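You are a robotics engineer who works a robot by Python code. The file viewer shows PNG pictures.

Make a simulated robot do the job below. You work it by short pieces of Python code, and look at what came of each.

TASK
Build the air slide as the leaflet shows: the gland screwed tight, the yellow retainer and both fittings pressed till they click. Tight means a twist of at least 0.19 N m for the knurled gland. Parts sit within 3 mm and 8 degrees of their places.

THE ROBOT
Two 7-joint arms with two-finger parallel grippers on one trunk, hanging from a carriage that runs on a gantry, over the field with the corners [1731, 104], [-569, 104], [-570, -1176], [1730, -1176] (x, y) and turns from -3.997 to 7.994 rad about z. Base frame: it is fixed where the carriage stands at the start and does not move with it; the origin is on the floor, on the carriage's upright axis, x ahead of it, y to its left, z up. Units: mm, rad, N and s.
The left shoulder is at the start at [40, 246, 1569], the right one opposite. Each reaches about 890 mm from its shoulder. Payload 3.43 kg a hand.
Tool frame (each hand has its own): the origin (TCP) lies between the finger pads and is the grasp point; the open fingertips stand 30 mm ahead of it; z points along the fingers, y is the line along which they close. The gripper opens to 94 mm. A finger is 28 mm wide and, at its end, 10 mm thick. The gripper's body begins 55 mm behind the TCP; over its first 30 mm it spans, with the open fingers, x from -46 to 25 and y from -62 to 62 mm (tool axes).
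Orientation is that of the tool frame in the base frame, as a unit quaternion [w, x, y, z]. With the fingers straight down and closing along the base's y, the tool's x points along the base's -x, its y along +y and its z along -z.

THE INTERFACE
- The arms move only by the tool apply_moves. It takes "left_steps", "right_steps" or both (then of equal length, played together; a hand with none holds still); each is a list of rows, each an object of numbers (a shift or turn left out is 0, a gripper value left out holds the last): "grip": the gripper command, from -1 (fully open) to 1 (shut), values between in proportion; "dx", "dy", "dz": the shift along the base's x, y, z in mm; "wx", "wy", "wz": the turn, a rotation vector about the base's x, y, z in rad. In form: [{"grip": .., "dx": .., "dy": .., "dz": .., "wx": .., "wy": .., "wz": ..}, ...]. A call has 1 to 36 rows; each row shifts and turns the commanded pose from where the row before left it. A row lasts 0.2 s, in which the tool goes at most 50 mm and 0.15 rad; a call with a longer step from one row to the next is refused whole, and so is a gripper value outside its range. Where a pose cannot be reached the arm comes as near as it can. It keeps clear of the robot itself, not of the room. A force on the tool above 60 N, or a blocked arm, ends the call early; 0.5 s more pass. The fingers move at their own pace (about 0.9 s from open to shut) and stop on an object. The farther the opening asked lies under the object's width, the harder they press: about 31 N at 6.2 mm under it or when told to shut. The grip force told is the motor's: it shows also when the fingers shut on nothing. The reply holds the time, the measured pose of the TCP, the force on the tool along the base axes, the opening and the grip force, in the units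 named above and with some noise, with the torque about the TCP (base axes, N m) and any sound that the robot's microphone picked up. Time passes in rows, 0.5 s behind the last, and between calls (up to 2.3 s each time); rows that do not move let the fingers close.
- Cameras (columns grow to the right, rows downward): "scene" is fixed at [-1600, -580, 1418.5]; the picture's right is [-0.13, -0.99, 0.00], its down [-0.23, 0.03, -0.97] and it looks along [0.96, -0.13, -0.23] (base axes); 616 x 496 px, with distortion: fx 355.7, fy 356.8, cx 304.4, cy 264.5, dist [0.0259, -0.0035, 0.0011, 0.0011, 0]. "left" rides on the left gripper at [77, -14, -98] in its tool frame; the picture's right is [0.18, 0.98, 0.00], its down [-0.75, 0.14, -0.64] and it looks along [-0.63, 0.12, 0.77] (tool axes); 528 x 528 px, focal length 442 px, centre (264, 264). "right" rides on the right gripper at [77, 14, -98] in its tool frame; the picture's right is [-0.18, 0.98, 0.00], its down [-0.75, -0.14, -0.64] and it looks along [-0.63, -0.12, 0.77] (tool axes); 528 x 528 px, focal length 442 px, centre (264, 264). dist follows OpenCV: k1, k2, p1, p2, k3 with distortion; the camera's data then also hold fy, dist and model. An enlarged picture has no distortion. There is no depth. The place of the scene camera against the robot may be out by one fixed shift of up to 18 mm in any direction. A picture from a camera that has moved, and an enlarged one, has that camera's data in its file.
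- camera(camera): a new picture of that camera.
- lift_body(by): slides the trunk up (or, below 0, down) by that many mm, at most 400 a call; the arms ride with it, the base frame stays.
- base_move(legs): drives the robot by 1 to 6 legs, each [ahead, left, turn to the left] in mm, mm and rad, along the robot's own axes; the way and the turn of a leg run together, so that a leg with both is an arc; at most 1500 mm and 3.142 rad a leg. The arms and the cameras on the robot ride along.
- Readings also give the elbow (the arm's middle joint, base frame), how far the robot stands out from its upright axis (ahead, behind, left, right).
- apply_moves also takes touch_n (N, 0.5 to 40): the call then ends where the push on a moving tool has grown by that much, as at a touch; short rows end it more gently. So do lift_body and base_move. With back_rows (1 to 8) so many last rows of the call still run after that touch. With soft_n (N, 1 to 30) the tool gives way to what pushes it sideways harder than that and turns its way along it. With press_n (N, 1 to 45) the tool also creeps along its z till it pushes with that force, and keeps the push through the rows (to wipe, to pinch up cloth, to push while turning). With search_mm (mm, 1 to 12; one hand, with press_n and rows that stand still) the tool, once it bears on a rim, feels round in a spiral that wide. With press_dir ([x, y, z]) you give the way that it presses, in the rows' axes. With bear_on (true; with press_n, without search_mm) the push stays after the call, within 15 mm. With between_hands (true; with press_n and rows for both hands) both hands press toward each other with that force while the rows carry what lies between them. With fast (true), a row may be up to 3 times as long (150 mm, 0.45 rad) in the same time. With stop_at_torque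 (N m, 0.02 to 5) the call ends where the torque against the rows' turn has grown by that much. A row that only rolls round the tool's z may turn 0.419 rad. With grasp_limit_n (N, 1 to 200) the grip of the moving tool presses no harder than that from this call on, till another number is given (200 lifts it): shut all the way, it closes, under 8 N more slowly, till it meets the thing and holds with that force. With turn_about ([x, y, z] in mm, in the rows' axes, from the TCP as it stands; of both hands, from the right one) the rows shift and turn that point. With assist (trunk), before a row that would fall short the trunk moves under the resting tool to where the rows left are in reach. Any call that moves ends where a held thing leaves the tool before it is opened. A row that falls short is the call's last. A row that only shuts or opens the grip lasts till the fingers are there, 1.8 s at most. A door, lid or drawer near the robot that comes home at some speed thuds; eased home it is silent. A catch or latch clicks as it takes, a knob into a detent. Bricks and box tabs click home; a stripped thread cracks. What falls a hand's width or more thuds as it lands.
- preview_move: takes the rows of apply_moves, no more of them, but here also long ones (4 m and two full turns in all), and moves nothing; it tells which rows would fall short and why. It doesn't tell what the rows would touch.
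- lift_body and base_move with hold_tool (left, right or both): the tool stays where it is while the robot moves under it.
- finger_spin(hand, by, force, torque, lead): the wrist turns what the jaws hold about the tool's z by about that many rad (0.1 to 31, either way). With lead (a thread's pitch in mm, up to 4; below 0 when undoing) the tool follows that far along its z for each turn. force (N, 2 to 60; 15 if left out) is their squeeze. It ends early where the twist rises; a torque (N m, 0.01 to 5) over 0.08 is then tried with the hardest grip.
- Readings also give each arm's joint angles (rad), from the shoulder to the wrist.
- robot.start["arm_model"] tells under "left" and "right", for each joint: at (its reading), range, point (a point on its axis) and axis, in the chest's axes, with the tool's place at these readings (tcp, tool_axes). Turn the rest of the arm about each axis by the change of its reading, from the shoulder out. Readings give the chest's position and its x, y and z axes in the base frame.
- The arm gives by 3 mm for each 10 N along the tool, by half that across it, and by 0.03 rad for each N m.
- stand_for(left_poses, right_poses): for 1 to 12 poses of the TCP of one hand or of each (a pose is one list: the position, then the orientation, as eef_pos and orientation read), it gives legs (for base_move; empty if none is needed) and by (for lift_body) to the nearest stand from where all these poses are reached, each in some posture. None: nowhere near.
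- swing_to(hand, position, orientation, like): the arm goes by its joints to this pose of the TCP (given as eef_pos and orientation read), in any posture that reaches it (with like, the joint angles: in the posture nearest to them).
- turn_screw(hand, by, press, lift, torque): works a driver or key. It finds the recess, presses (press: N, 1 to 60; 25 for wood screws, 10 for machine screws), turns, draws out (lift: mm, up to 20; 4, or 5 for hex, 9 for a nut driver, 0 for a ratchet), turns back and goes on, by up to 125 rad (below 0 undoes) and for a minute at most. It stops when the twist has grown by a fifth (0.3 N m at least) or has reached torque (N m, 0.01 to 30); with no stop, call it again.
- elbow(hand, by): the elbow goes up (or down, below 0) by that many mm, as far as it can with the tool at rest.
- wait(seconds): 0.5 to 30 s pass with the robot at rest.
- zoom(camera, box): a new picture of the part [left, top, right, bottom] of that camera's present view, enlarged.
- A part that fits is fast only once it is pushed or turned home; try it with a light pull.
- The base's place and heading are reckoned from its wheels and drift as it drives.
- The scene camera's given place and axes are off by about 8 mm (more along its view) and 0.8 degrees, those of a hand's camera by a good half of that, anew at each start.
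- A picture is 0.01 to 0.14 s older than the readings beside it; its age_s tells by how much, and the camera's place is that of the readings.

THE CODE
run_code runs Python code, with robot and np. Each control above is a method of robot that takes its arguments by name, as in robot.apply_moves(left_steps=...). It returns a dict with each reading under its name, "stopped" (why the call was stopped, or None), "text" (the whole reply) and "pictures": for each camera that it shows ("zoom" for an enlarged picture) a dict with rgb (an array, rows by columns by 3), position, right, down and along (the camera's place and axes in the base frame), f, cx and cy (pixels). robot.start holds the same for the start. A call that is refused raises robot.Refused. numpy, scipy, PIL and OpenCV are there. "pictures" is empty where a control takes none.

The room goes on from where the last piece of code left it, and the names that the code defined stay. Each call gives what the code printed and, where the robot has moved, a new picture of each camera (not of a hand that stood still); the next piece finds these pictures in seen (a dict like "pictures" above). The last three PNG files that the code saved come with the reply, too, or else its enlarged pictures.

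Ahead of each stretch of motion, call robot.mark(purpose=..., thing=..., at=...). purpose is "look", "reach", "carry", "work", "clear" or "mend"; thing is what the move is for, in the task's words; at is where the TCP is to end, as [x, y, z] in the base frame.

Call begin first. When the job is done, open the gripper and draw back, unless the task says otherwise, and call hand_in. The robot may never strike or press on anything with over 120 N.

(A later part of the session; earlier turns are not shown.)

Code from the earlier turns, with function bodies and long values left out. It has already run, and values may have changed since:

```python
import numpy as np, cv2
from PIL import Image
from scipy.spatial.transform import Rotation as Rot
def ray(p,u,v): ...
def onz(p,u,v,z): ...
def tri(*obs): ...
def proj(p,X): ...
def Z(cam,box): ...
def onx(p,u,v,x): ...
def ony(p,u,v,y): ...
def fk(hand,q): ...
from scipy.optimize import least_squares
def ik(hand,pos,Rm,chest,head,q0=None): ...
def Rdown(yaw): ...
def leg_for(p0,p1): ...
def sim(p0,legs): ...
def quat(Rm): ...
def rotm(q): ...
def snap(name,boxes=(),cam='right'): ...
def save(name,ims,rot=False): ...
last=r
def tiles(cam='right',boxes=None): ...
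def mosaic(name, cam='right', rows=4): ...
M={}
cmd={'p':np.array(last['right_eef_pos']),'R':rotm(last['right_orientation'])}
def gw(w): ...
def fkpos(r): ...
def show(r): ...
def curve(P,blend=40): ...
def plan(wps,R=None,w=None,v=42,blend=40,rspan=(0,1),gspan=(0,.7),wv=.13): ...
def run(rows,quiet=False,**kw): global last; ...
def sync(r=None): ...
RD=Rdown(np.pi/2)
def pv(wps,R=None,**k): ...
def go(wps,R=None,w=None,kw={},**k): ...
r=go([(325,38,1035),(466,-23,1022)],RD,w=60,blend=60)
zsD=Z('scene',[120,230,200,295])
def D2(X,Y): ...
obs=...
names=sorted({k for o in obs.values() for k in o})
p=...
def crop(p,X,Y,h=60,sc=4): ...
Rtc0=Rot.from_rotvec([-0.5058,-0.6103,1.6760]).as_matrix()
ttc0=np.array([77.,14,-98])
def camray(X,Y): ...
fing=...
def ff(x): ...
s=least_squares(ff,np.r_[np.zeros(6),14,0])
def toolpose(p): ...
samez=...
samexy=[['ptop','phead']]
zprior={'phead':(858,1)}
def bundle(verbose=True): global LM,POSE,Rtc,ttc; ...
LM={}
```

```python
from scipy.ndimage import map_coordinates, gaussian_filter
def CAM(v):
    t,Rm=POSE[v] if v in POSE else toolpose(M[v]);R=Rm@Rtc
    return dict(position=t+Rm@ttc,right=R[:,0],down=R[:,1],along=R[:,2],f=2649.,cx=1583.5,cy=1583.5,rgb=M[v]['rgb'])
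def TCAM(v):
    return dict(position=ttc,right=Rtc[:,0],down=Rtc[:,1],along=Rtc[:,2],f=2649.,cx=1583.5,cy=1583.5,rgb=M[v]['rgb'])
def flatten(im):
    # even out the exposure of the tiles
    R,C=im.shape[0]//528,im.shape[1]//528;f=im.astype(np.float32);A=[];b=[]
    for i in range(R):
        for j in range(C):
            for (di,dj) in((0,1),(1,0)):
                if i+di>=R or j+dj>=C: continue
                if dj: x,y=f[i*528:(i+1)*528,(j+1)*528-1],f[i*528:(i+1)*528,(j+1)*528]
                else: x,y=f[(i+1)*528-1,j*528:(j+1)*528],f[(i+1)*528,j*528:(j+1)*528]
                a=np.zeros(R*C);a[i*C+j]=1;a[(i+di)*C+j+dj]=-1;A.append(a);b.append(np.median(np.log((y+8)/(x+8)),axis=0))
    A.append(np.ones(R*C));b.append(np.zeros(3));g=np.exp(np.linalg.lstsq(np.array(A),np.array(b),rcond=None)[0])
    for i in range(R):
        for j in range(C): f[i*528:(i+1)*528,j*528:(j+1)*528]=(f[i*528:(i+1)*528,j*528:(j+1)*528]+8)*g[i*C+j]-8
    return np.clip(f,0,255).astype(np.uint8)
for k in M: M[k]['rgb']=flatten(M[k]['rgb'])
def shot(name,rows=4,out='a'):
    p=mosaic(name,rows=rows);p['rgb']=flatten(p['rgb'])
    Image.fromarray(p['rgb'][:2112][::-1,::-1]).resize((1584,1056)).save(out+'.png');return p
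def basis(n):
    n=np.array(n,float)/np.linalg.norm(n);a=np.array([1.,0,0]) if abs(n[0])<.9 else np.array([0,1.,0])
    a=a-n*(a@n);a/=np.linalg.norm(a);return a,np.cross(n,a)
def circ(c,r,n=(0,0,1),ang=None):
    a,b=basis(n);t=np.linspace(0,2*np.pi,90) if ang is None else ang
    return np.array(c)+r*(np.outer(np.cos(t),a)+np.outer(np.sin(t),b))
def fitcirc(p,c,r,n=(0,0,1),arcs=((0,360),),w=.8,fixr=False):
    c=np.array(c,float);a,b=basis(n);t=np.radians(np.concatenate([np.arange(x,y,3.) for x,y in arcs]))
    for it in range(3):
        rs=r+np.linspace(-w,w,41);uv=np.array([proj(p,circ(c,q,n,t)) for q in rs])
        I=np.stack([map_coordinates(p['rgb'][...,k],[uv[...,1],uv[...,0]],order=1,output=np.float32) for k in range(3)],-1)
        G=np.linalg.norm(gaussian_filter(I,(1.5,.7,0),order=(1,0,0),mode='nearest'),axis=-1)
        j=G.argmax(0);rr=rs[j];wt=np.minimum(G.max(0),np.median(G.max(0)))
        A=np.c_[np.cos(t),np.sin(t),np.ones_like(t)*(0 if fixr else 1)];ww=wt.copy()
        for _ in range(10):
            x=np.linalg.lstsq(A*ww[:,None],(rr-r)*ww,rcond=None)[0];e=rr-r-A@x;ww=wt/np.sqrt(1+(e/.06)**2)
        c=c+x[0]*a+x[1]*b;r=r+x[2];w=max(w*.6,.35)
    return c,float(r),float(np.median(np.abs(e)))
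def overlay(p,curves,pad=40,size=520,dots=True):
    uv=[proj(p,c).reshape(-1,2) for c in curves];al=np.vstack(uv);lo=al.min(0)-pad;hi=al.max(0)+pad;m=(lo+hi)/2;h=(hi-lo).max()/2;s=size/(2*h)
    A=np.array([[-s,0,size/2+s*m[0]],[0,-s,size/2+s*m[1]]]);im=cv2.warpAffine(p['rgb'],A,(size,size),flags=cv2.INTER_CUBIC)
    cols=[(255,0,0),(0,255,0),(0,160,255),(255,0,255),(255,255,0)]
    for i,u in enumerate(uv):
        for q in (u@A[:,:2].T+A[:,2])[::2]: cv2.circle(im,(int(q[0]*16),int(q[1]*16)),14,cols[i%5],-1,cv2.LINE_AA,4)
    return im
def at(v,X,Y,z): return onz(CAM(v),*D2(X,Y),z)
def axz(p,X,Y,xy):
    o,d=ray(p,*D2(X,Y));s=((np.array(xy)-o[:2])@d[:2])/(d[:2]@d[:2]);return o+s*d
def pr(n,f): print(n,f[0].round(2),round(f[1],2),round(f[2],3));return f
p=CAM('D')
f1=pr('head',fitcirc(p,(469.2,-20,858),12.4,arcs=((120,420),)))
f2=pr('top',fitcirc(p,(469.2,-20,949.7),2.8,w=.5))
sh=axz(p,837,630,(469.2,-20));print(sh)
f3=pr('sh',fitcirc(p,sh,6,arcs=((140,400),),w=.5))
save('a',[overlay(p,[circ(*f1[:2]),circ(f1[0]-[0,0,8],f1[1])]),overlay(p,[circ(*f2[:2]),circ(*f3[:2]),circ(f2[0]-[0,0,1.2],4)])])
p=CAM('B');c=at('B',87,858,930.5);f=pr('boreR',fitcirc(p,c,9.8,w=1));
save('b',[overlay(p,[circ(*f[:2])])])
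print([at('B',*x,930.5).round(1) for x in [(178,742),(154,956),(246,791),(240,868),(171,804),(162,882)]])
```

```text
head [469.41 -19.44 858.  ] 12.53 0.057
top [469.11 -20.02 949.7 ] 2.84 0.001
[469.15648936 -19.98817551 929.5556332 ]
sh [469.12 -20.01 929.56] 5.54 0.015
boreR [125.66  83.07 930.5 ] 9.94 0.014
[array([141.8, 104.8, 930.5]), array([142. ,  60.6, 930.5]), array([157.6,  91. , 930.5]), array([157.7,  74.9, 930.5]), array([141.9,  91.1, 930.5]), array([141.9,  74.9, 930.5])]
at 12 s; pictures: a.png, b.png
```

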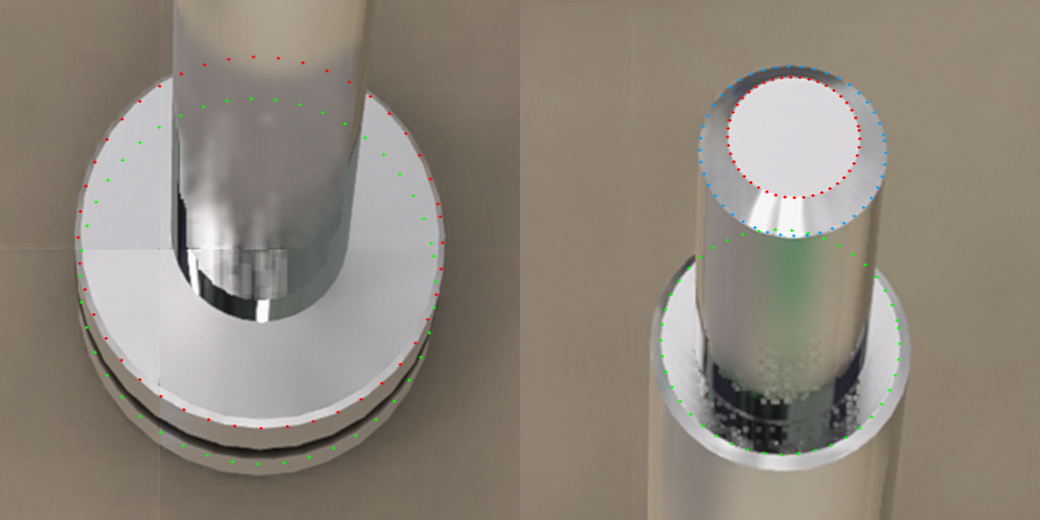

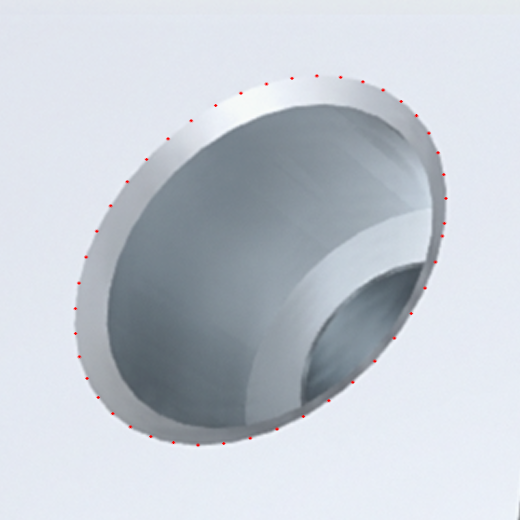

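```python
zprior['phead']=(860,1)
def rebase(v):
    cmd['p']=POSE[v][0].copy();cmd['R']=POSE[v][1].copy()
def est(r=None):
    r=r or last;t,Rf=fkpos(r)
    return (2*t+np.array(r['right_eef_pos']))/3,Rot.concatenate([Rot.from_matrix(Rf),Rot.from_matrix(rotm(r['right_orientation']))]).mean().as_matrix()
rebase('D')
r=go([(469.1,-20.6,1000),(469.1,-20.6,943)],RD,w=30,v=25,blend=15)
print(est()[0])
if np.linalg.norm(est()[0]-cmd['p'])<2.5:
    r=run([{'grip':1}])
shot('E');save('b',[Z('scene',[135,245,185,285])])
```

```text
6 rows
t 13.9 stop None pos [469.3, -19.4, 943.6] cmd [469.1 -20.6 943. ] fk [469.2 -20.6 942.9] rot err [-0.0014 -0.0042  0.0057]
  F [0.6, 0.5, -0.4] T [-0.03, -0.03, 0.04] gap 29.9 gf 0.0 q [-0.22, 0.042, 0.347, 1.578, -0.532, -1.356, 0.182] chest [113.0, -343.1, 1568.8]
   ["right joints allow a turn about the tool's z of: [2.618, -4.712]"]
[469.26492304 -20.16874966 943.16321586]
t 14.8 stop None pos [469.2, -19.5, 943.5] cmd [469.1 -20.6 943. ] fk [468.  -20.5 942.7] rot err [-0.0014 -0.0042  0.0057]
  F [-0.8, 0.2, 0.1] T [0.01, 0.0, 0.03] gap 10.8 gf 31.1 q [-0.22, 0.04, 0.347, 1.578, -0.532, -1.356, 0.182] chest [112.9, -343.0, 1568.8]
   ['right_mean force: [-0.1, -0.04, 0.19]', "right joints allow a turn about the tool's z of: [2.618, -4.712]"]
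at 15 s; pictures: scene, right, a.png, b.png
```

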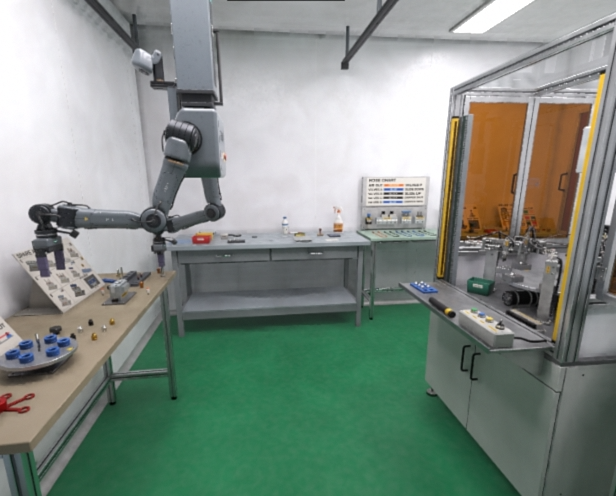

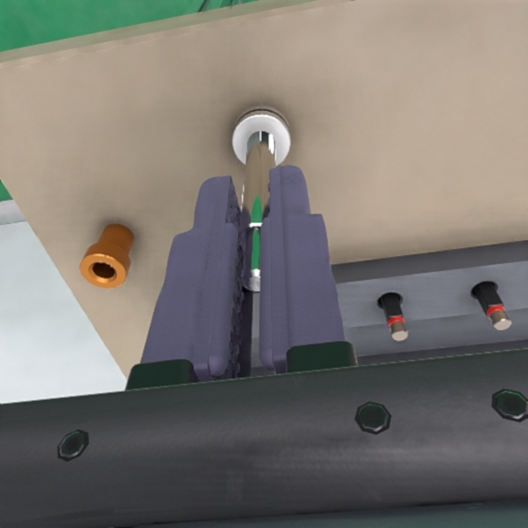

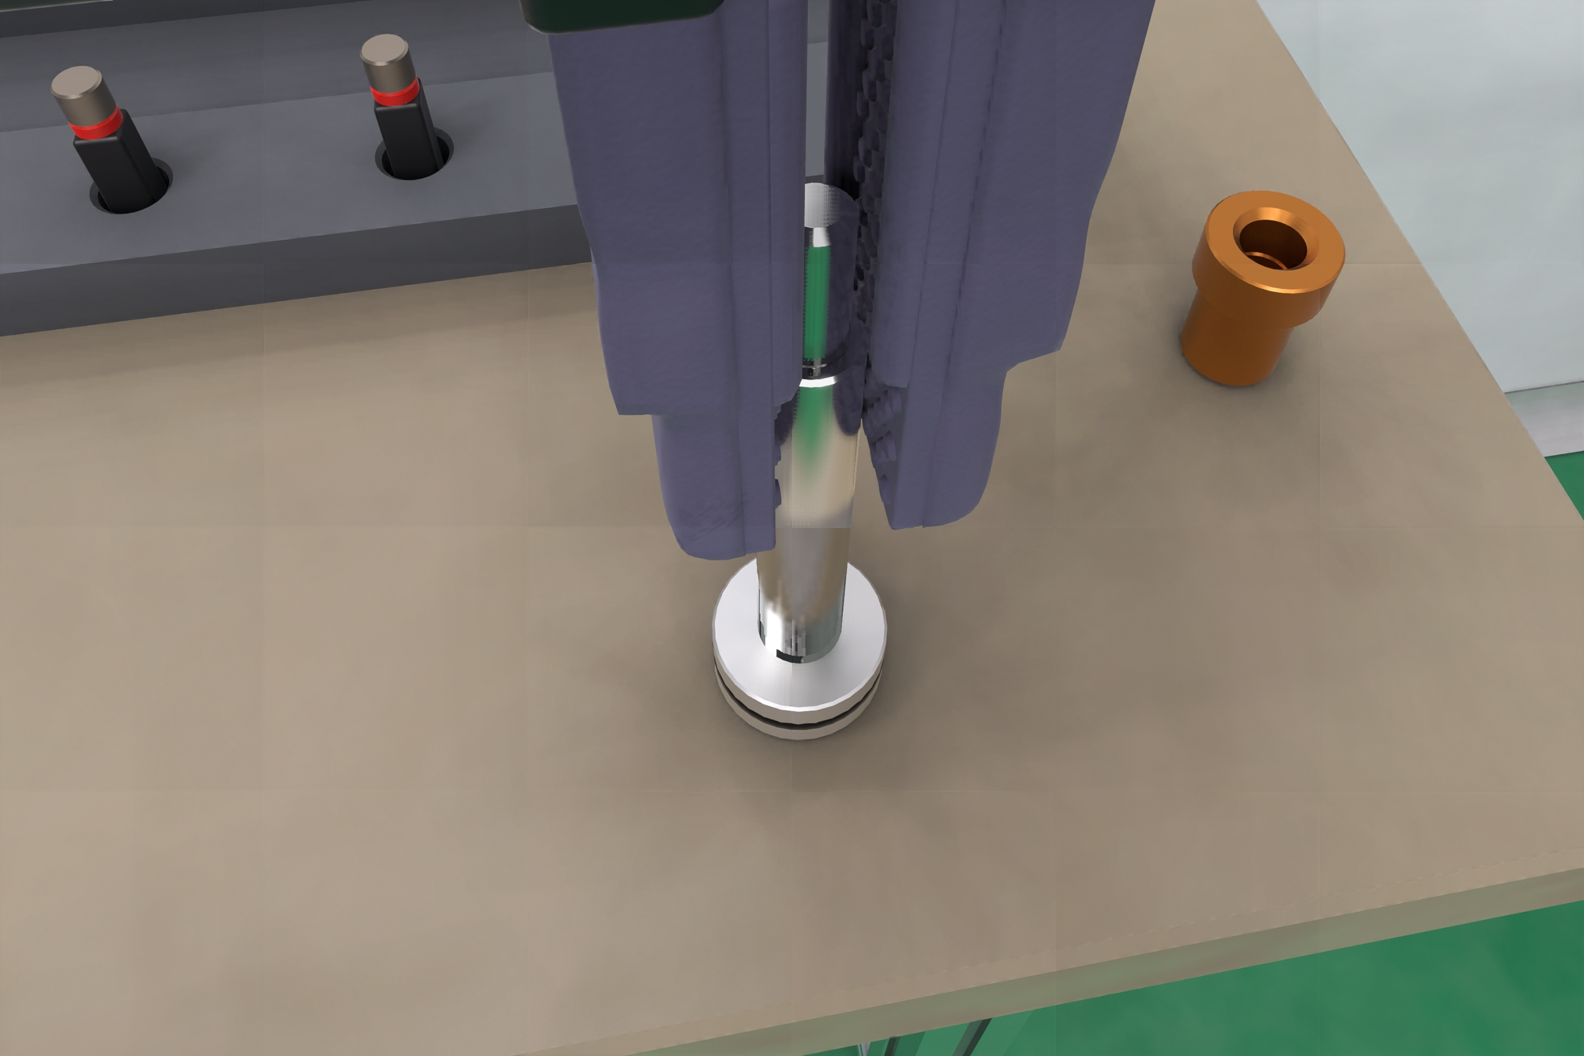

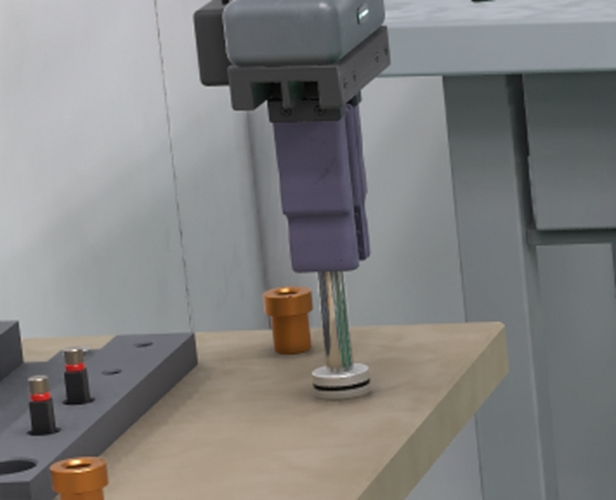

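```python
p=TCAM('E');f=pr('head in tool',fitcirc(p,onz(p,*D2(800,630),83),12.4,arcs=((-130,130),)))
obs['E']=dict(s1=(76,81),s2=(385,48),bush2=(1275,239))
robot.mark(purpose='carry',thing='piston rod',at=[89.5,83,975])
r=go([(469.1,-20.6,1000),(230,60,1050),(89.5,83,1046)],RD,blend=[60,70])
if 'out of reach' in r['text']: sync()
shot('F');save('b',[Z('scene',[90,240,165,300])])
```

```text
head in tool [-1.21  0.49 83.  ] 12.47 0.052
13 rows
t 17.8 stop None pos [91.1, 82.1, 1044.4] cmd [  89.5   83.  1046. ] fk [  89.    82.2 1044.1] rot err [-0.0014 -0.0042  0.0057]
  F [-0.5, 0.4, -1.4] T [0.02, 0.01, 0.0] gap 10.8 gf 30.6 q [0.199, -0.138, -0.553, 1.379, -0.239, -1.625, 0.798] chest [112.9, -343.1, 1568.8]
   ["right joints allow a turn about the tool's z of: [1.745, -5.061]"]
at 18 s; pictures: scene, right, a.png, b.png
```

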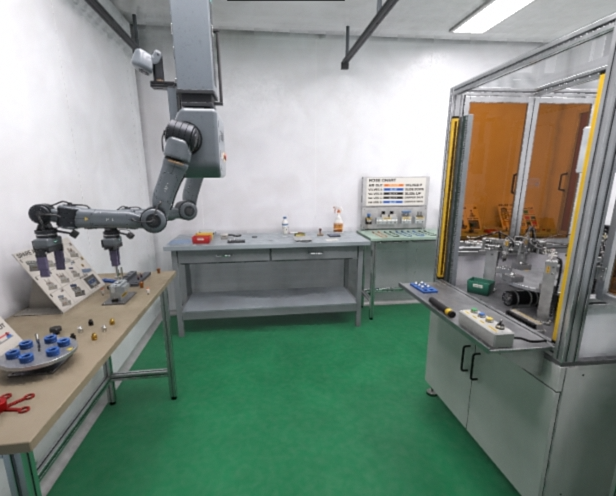

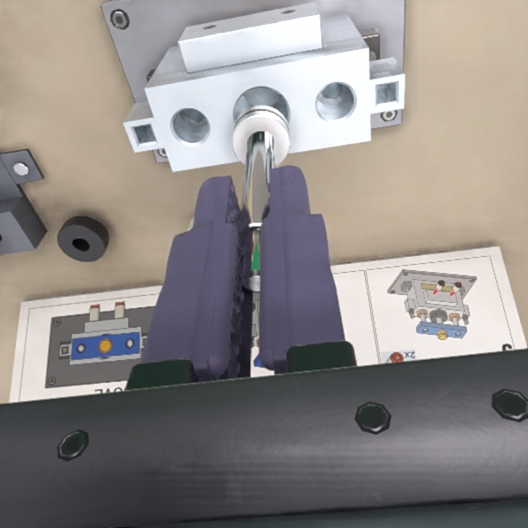

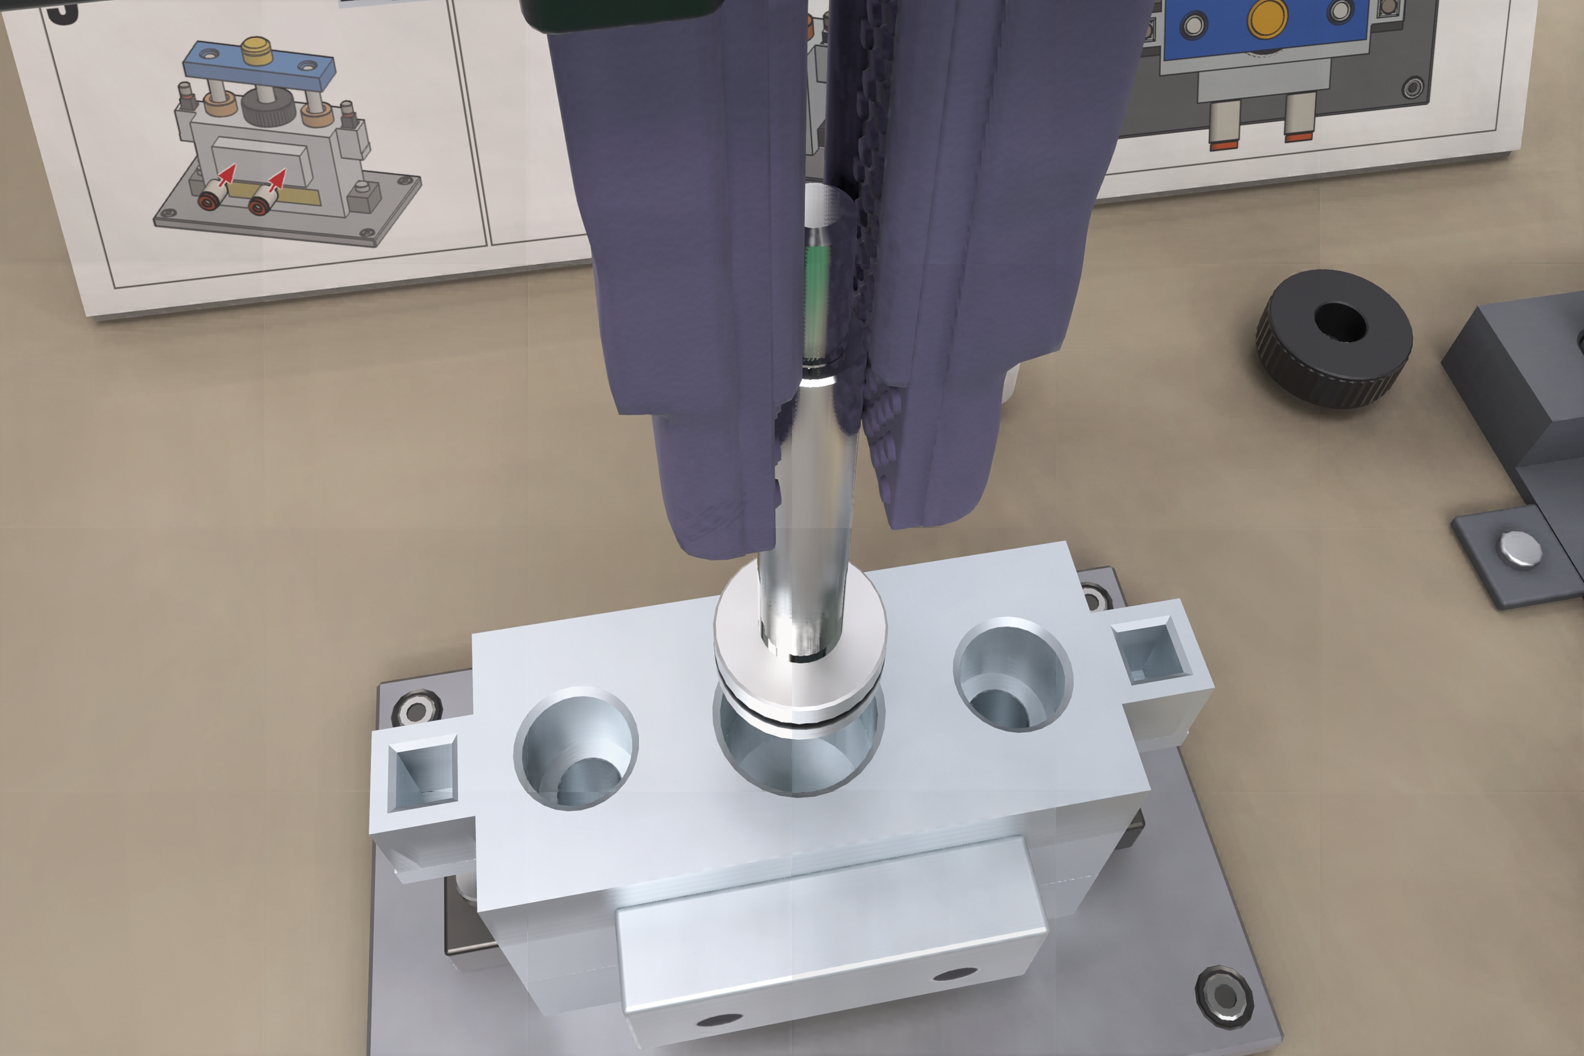

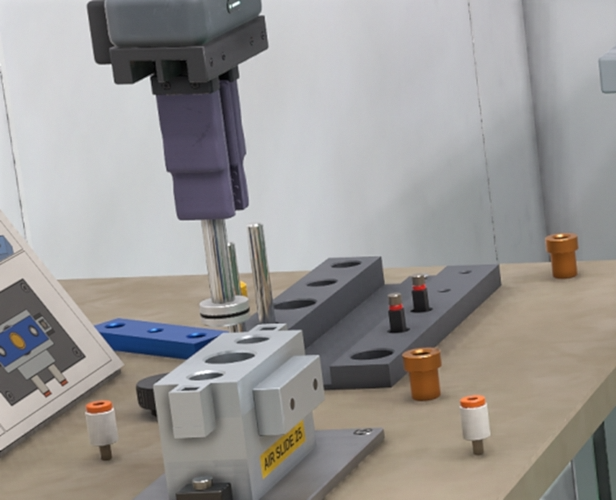

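```python
def rots(v,Rn=RD):
    p=M[v];Rc=np.array([p['right'],p['down'],p['along']]).T
    print(v,*[(Rot.from_matrix(x@Rn.T).as_rotvec()*1000).round(1) for x in (Rc@Rtc0.T,rotm(p['rd']['right_orientation']),fkpos(p['rd'])[1])],p['rd']['right_orientation'])
for v in M: rots(v)
def P2D(p,X):
    u,v=proj(p,X);return ((3167-u-.5)/2,(2111-v-.5)/2)
p=CAM('F');F={}
for n,px,r_,arcs in [('boreR',(1013,674),10,((0,360),)),('boreL',(576,748),10,((0,360),)),('boreC',(799,712),14.2,((160,380),))]:
    F[n]=pr(n,fitcirc(p,at('F',*px,930.5),r_,arcs=arcs,w=.6))
obs['F']={n:P2D(p,F[n][0]) for n in F}
obs['B']['boreR']=P2D(CAM('B'),(125.66,83.07,930.5))
obs['B'].update(bodyFR=(154,956),pkBR=(246,791),pkFR=(240,868),bush1=(755,1028))
obs['C'].update(pkBR=(108,742),pkFR=(99,822),bush1=(632,991))
obs['F'].update(bodyBR=(1066,541),bodyFR=(1150,789),bodyBL=(472,633),bodyFL=(478,911),pkBR=(1180,599),pkFR=(1214,687),pkBL=(372,731),pkFL=(369,834),scL=(1521,547),lc=(1521,148),plBR=(1113,567),plBL=(379,683),gl=(1340,321))
samez.append(['boreR','boreL','boreC','bodyBR','bodyFR','bodyBL','bodyFL','pkBR','pkFR','pkBL','pkFL']);samez.append(['bush1','bush2'])
bundle()
p=TCAM('F');f=pr('head in tool',fitcirc(p,onz(p,*D2(800,630),83),12.0,arcs=((-130,130),),w=.4))
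save('a',[overlay(CAM('F'),[circ(LM['boreC'],F['boreC'][1])]),overlay(p,[circ(*f[:2]),circ(f[0]+[0,0,.5],12.5),circ(f[0]+[0,0,9.5],12.5)])])
```

```text
A [-1.4 -0.  -3.7] [-1.4  1.4 -2.8] [ 1.7  1.3 -3.7] [-0.001, -0.706, 0.708, 0.0]
B [ 1.4  2.4 -4.7] [ 0.   2.8 -2.8] [ 0.4  0.7 -3. ] [-0.001, -0.706, 0.708, 0.001]
C [-1.6  1.  -2.6] [-1.4  1.4 -2.8] [ 0.5 -0.1 -3.4] [-0.001, -0.706, 0.708, 0.0]
D [-0.2  2.2 -1.6] [-1.4  1.4 -2.8] [ 1.5  1.2 -4.5] [-0.001, -0.706, 0.708, 0.0]
E [-0.9 -1.1  5.5] [-1.4 -4.2  5.7] [-2.1 -2.2  4.3] [-0.001, 0.709, -0.705, 0.002]
F [-2.1 -2.3  5.7] [-1.4 -4.2  5.7] [-1.6 -3.2  5. ] [-0.001, 0.709, -0.705, 0.002]
boreR [126.17  83.12 930.5 ] 9.95 0.009
boreL [ 54.16  83.06 930.5 ] 9.95 0.003
boreC [ 90.16  83.08 930.5 ] 14.04 0.005
cam [ 3.7748e+00  3.3138e+00  6.0240e-01  5.0000e-03 -3.0000e-03 -7.1000e-03
  1.3808e+01  1.1675e+00] sd [0.5672 0.2692 0.7043 0.0014 0.0029 0.0012 0.0997 0.213 ] rms 0.6 max 3.5
B [ 273.6   53.4 1128.3] [ 1.656e-01  1.080e-01 -4.770e-02 -2.000e-04 -0.000e+00  1.000e-04] eef [273.9, 53.6, 1128.8]
C [ 299.3   42.6 1116.9] [-3.301e-01  3.697e-01  1.680e-02 -1.000e-04  2.000e-04 -2.000e-04] eef [300.9, 41.9, 1117.5]
D [ 463.   -24.1 1023.1] [-3.657e-01 -4.510e-02  2.407e-01  3.000e-04  4.000e-04  5.000e-04] eef [464.9, -23.8, 1023.7]
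A [ 181.3  115.1 1148.5] [ 4.759e-01 -7.650e-02  2.945e-01 -2.000e-04 -4.000e-04  1.000e-04] eef [182.1, 115.6, 1148.1]
E [468.9 -20.4 942.6] [ 1.305e-01 -1.799e-01 -5.598e-01 -4.000e-04 -2.000e-04 -1.000e-04] eef [469.2, -19.5, 943.5]
F [  90.1   82.  1044. ] [-0.0624 -0.1485 -0.0175  0.0006 -0.     -0.0003] eef [91.1, 82.1, 1044.4]
{'bfl': (285.2, 143.0, 875.3), 'bfr': (534.7, 143.3, 875.5), 'big': (309.9, 80.5, 866.3), 'bl': (285.3, 178.5, 875.5), 'bodyBL': (38.3, 104.9, 930.8), 'bodyBR': (142.1, 104.7, 930.8), 'bodyFL': (38.3, 61.0, 930.8), 'bodyFR': (142.1, 60.9, 930.6), 'boreC': (90.1, 82.9, 930.8), 'boreL': (54.2, 82.9, 930.8), 'boreR': (126.1, 82.9, 930.8), 'br': (534.9, 178.7, 875.5), 'bush1': (260.0, 35.0, 878.9), 'bush2': (554.7, 24.7, 878.9), 'fit2': (157.8, 186.0, 884.3), 'gl': (250.7, 182.7, 871.6), 'h1': (464.9, 80.8, 866.4), 'h2': (514.8, 81.0, 866.3), 'h5': (514.8, 160.4, 875.5), 'lc': (343.6, 245.4, 857.7), 'phead': (468.7, -20.3, 860.0), 'pkBL': (22.3, 90.8, 930.8), 'pkBR': (158.0, 90.8, 931.0), 'pkFL': (22.3, 74.8, 930.8), 'pkFR': (158.1, 74.8, 930.7), 'plBL': (6.1, 132.3, 858.3), 'plBR': (174.6, 132.0, 858.5), 'ps': (166.1, 124.0, 859.2), 'ptop': (468.7, -20.3, 951.0), 'rod1': (309.8, 161.3, 944.2), 'rod2': (359.6, 161.1, 944.2), 's1': (364.7, 81.1, 891.1), 's2': (414.6, 81.0, 891.1), 'scL': (272.8, 120.8, 858.0), 'scR': (547.0, 121.0, 857.7), 'y1': (411.5, 298.0, 863.1), 'y2': (437.4, 284.6, 863.1), 'yh1': (385.1, 215.6, 863.1)}
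head in tool [-1.19  0.32 83.  ] 12.41 0.06
at 18 s; pictures: a.png
```

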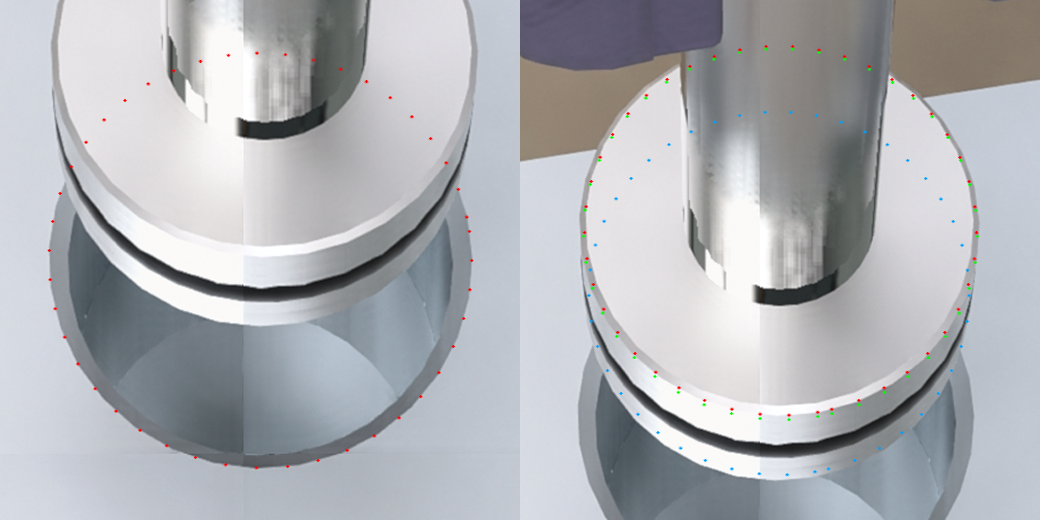

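```python
def down(d,touch=8,step=5,dxy=(0,0),**kw):
    n=int(np.ceil(abs(d)/step));rows=[dict(dz=-d/n) for i in range(n)]
    m=min(2,n)
    for i in range(m): rows[i].update(dx=float(dxy[0])/m,dy=float(dxy[1])/m)
    r=run(rows,touch_n=touch,**kw);print('  est',est()[0].round(2));return r
r=down(80,dxy=(0,-0.2))
shot('G');save('b',[Z('scene',[90,250,165,310])])
```

```text
t 21.4 stop stopped in row 16 (right hand): the force on the tool changed by as much as was asked; the commanded pose now lies on the row's line, as far along as the tool got pos [89.6, 84.5, 977.9] cmd [ 89.5  82.8 966. ] fk [ 89.1  83.6 977.5] rot err [-0.0014 -0.0042  0.0057]
  F [0.7, -0.3, 1.4] T [0.01, 0.0, -0.01] gap 10.8 gf 30.4 q [0.244, -0.131, -0.593, 1.15, -0.204, -1.426, 0.798] chest [113.0, -343.0, 1568.7]
   ["right joints allow a turn about the tool's z of: [0.524, -6.109]", "stopped in row 16 (right hand): the force on the tool changed by as much as was asked; the commanded pose now lies on the row's line, as far along as the tool got"]
  est [ 89.27  83.87 977.66]
at 21 s; pictures: scene, right, a.png, b.png
```

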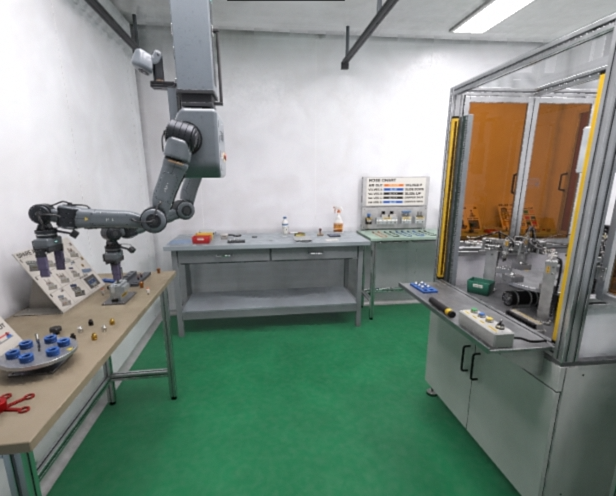

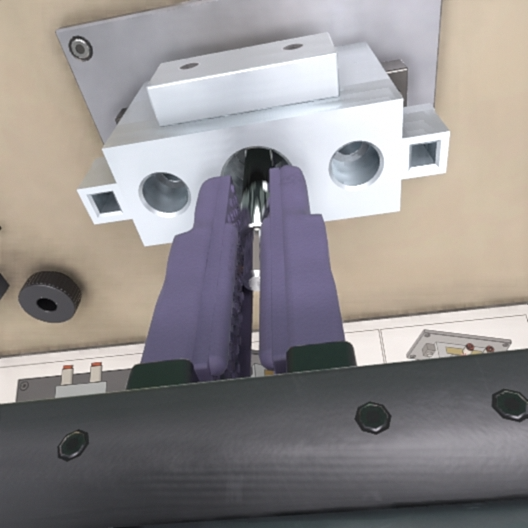

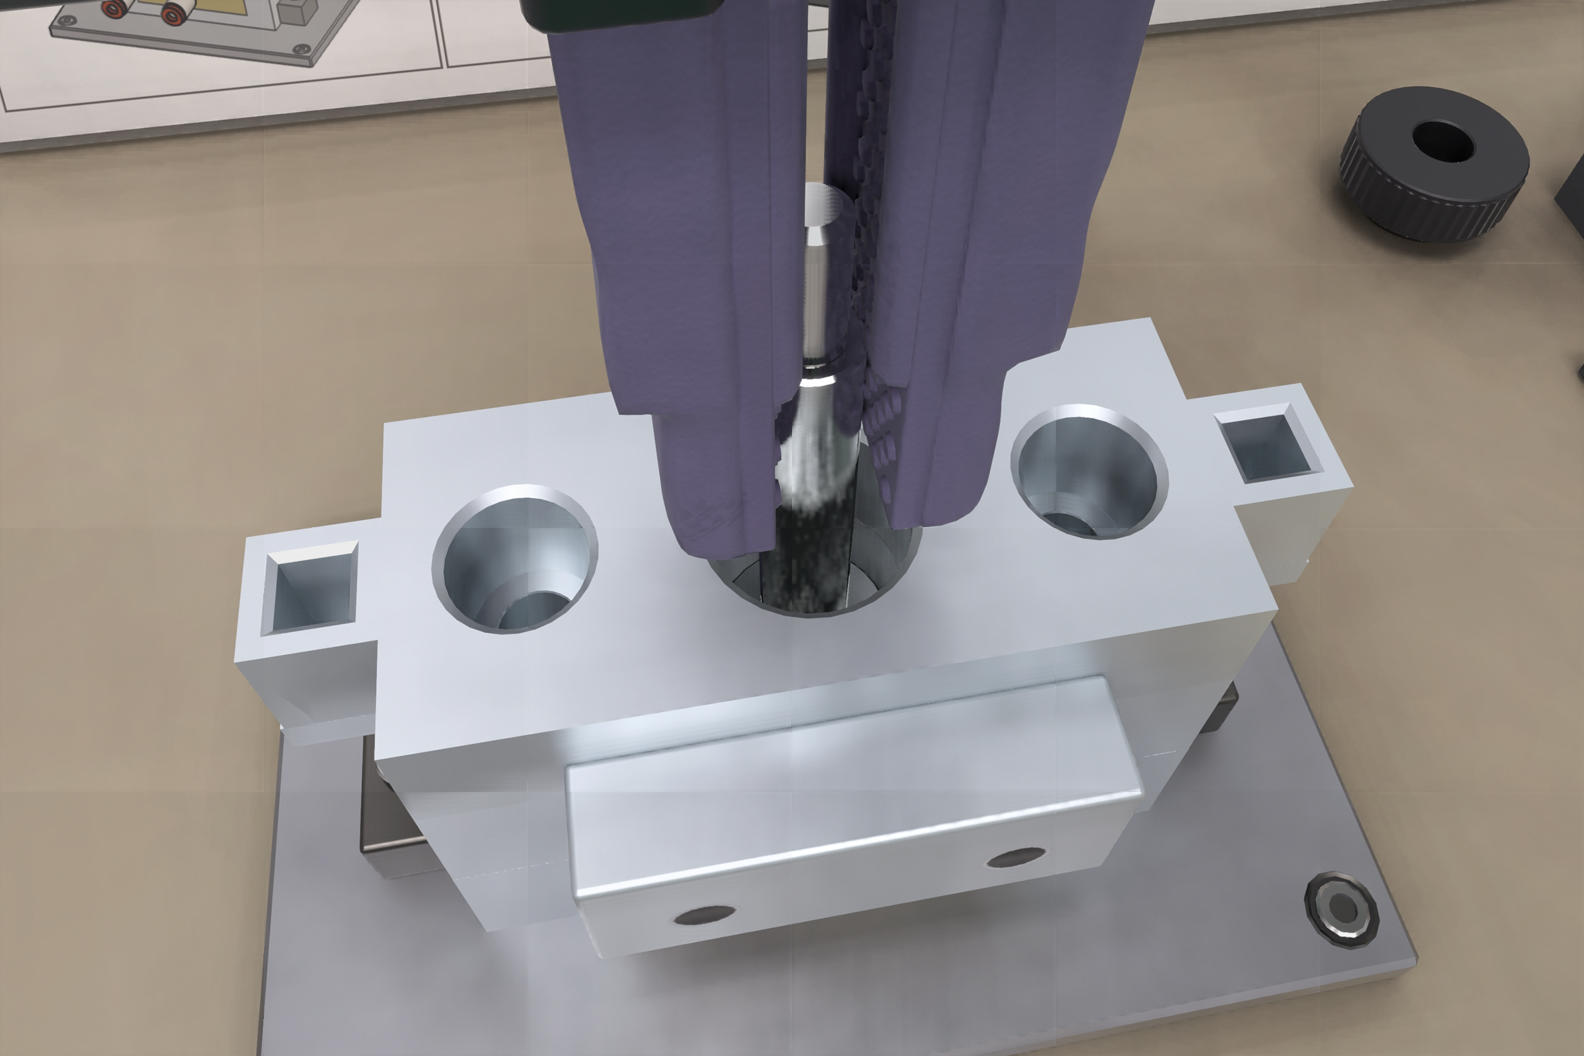

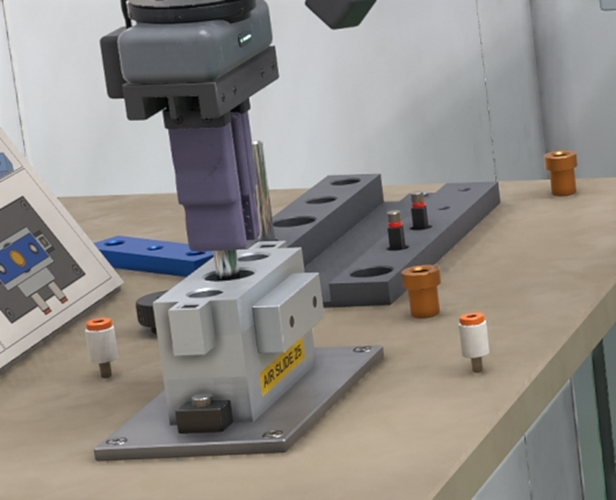

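```python
p=CAM('G');obs['G']={}
for n,px,r_,arcs in [('boreR',(1089,470),10,((0,360),)),('boreL',(515,557),10,((0,360),))]:
    obs['G'][n]=P2D(p,pr(n,fitcirc(p,at('G',*px,930.8),r_,arcs=arcs,w=.6))[0])
obs['G'].update(bodyBR=(1150,317),bodyFR=(1278,608),bodyBL=(384,423),bodyFL=(375,759),pkBR=(1301,383),pkFR=(1353,486),pkBL=(246,537),pkFL=(234,662),gl=(1444,140),portL=(705,915),portR=(1016,857),psF=(1343,908))
obs['F'].update(portL=(719,1019.5),portR=(955,974),psF=(1225,996))
samez.append(['portL','portR']);samez.append(['ps','psF']);zprior['phead']=(861,1)
bundle(False);print(POSE['G'][0],{n:LM[n].round(1) for n in('portL','portR','gl','boreC','psF')})
f=pr('gland',fitcirc(CAM('F'),LM['gl'],17.5,arcs=((-30,130),),w=1,fixr=False))
f=pr('glandA',fitcirc(CAM('A'),LM['gl'],17.5,w=1))
save('c',[overlay(CAM(v),[circ(LM['gl'],18),circ(LM['gl']-[0,0,14],18),circ(LM['gl'],6.7)]) for v in 'AFG'])
cmd['p']=np.array([89.5,82.8,977.5])
robot.mark(purpose='clear',thing='piston rod',at=[89.5,83,1025])
run([{'grip':gw(24)}])
robot.mark(purpose='reach',thing='knurled gland',at=[250.7,182.7,890])
RP=Rdown(np.pi)
r=go([(89.5,86,1035),(240,178,1005),(250.7,182.7,930)],RP,w=54,blend=[30,60],rspan=(.15,.95),gspan=(0.02,1),wv=.145)
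shot('H');save('b',[Z('scene',[90,240,165,300])])
```

```text
boreR [125.64  83.46 930.8 ] 9.94 0.001
boreL [ 53.7   83.41 930.8 ] 9.93 0.001
cam [ 3.99100e+00  3.30840e+00  7.20000e-01  4.80000e-03 -4.70000e-03
 -6.90000e-03  1.38153e+01  1.17020e+00] sd [0.5299 0.2477 0.6905 0.0013 0.0024 0.0011 0.0989 0.2124] rms 0.58 max 4.0
[ 89.748353    83.74658914 977.81332115] {'portL': array([ 71. ,  45.9, 906.4]), 'portR': array([109. ,  45.9, 906.5]), 'gl': array([250.7, 183. , 871.9]), 'boreC': array([ 89.9,  83.2, 930.7]), 'psF': array([166.1,  42.4, 859.1])}
gland [250.45 182.78 871.91] 17.92 0.018
glandA [250.48 182.98 871.91] 17.96 0.018
t 22.3 stop None pos [91.5, 84.1, 977.8] cmd [ 89.5  82.8 977.5] fk [ 89.2  84.9 978.4] rot err [-0.0014 -0.0042  0.0057]
  F [1.1, -0.1, -0.1] T [-0.03, 0.01, 0.0] gap 23.9 gf 0.1 q [0.246, -0.131, -0.592, 1.15, -0.204, -1.426, 0.798] chest [112.9, -343.0, 1568.8]
   ['right_mean force: [-0.65, -1.24, 0.37]', "right joints allow a turn about the tool's z of: [0.524, -6.109]"]
16 rows
t 25.9 stop None pos [252.6, 183.0, 931.1] cmd [250.7 182.7 930. ] fk [251.3 184.  930.4] rot err [ 0.006  0.006 -0.   ]
  F [-0.3, 0.8, -0.5] T [0.02, -0.02, -0.02] gap 53.8 gf 0.1 q [0.607, 0.065, -0.564, 0.611, -0.702, -0.995, -0.506] chest [112.9, -343.0, 1568.8]
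   ["right joints allow a turn about the tool's z of: [3.142, -4.014]"]
at 26 s; pictures: scene, right, c.png, a.png, b.png
```

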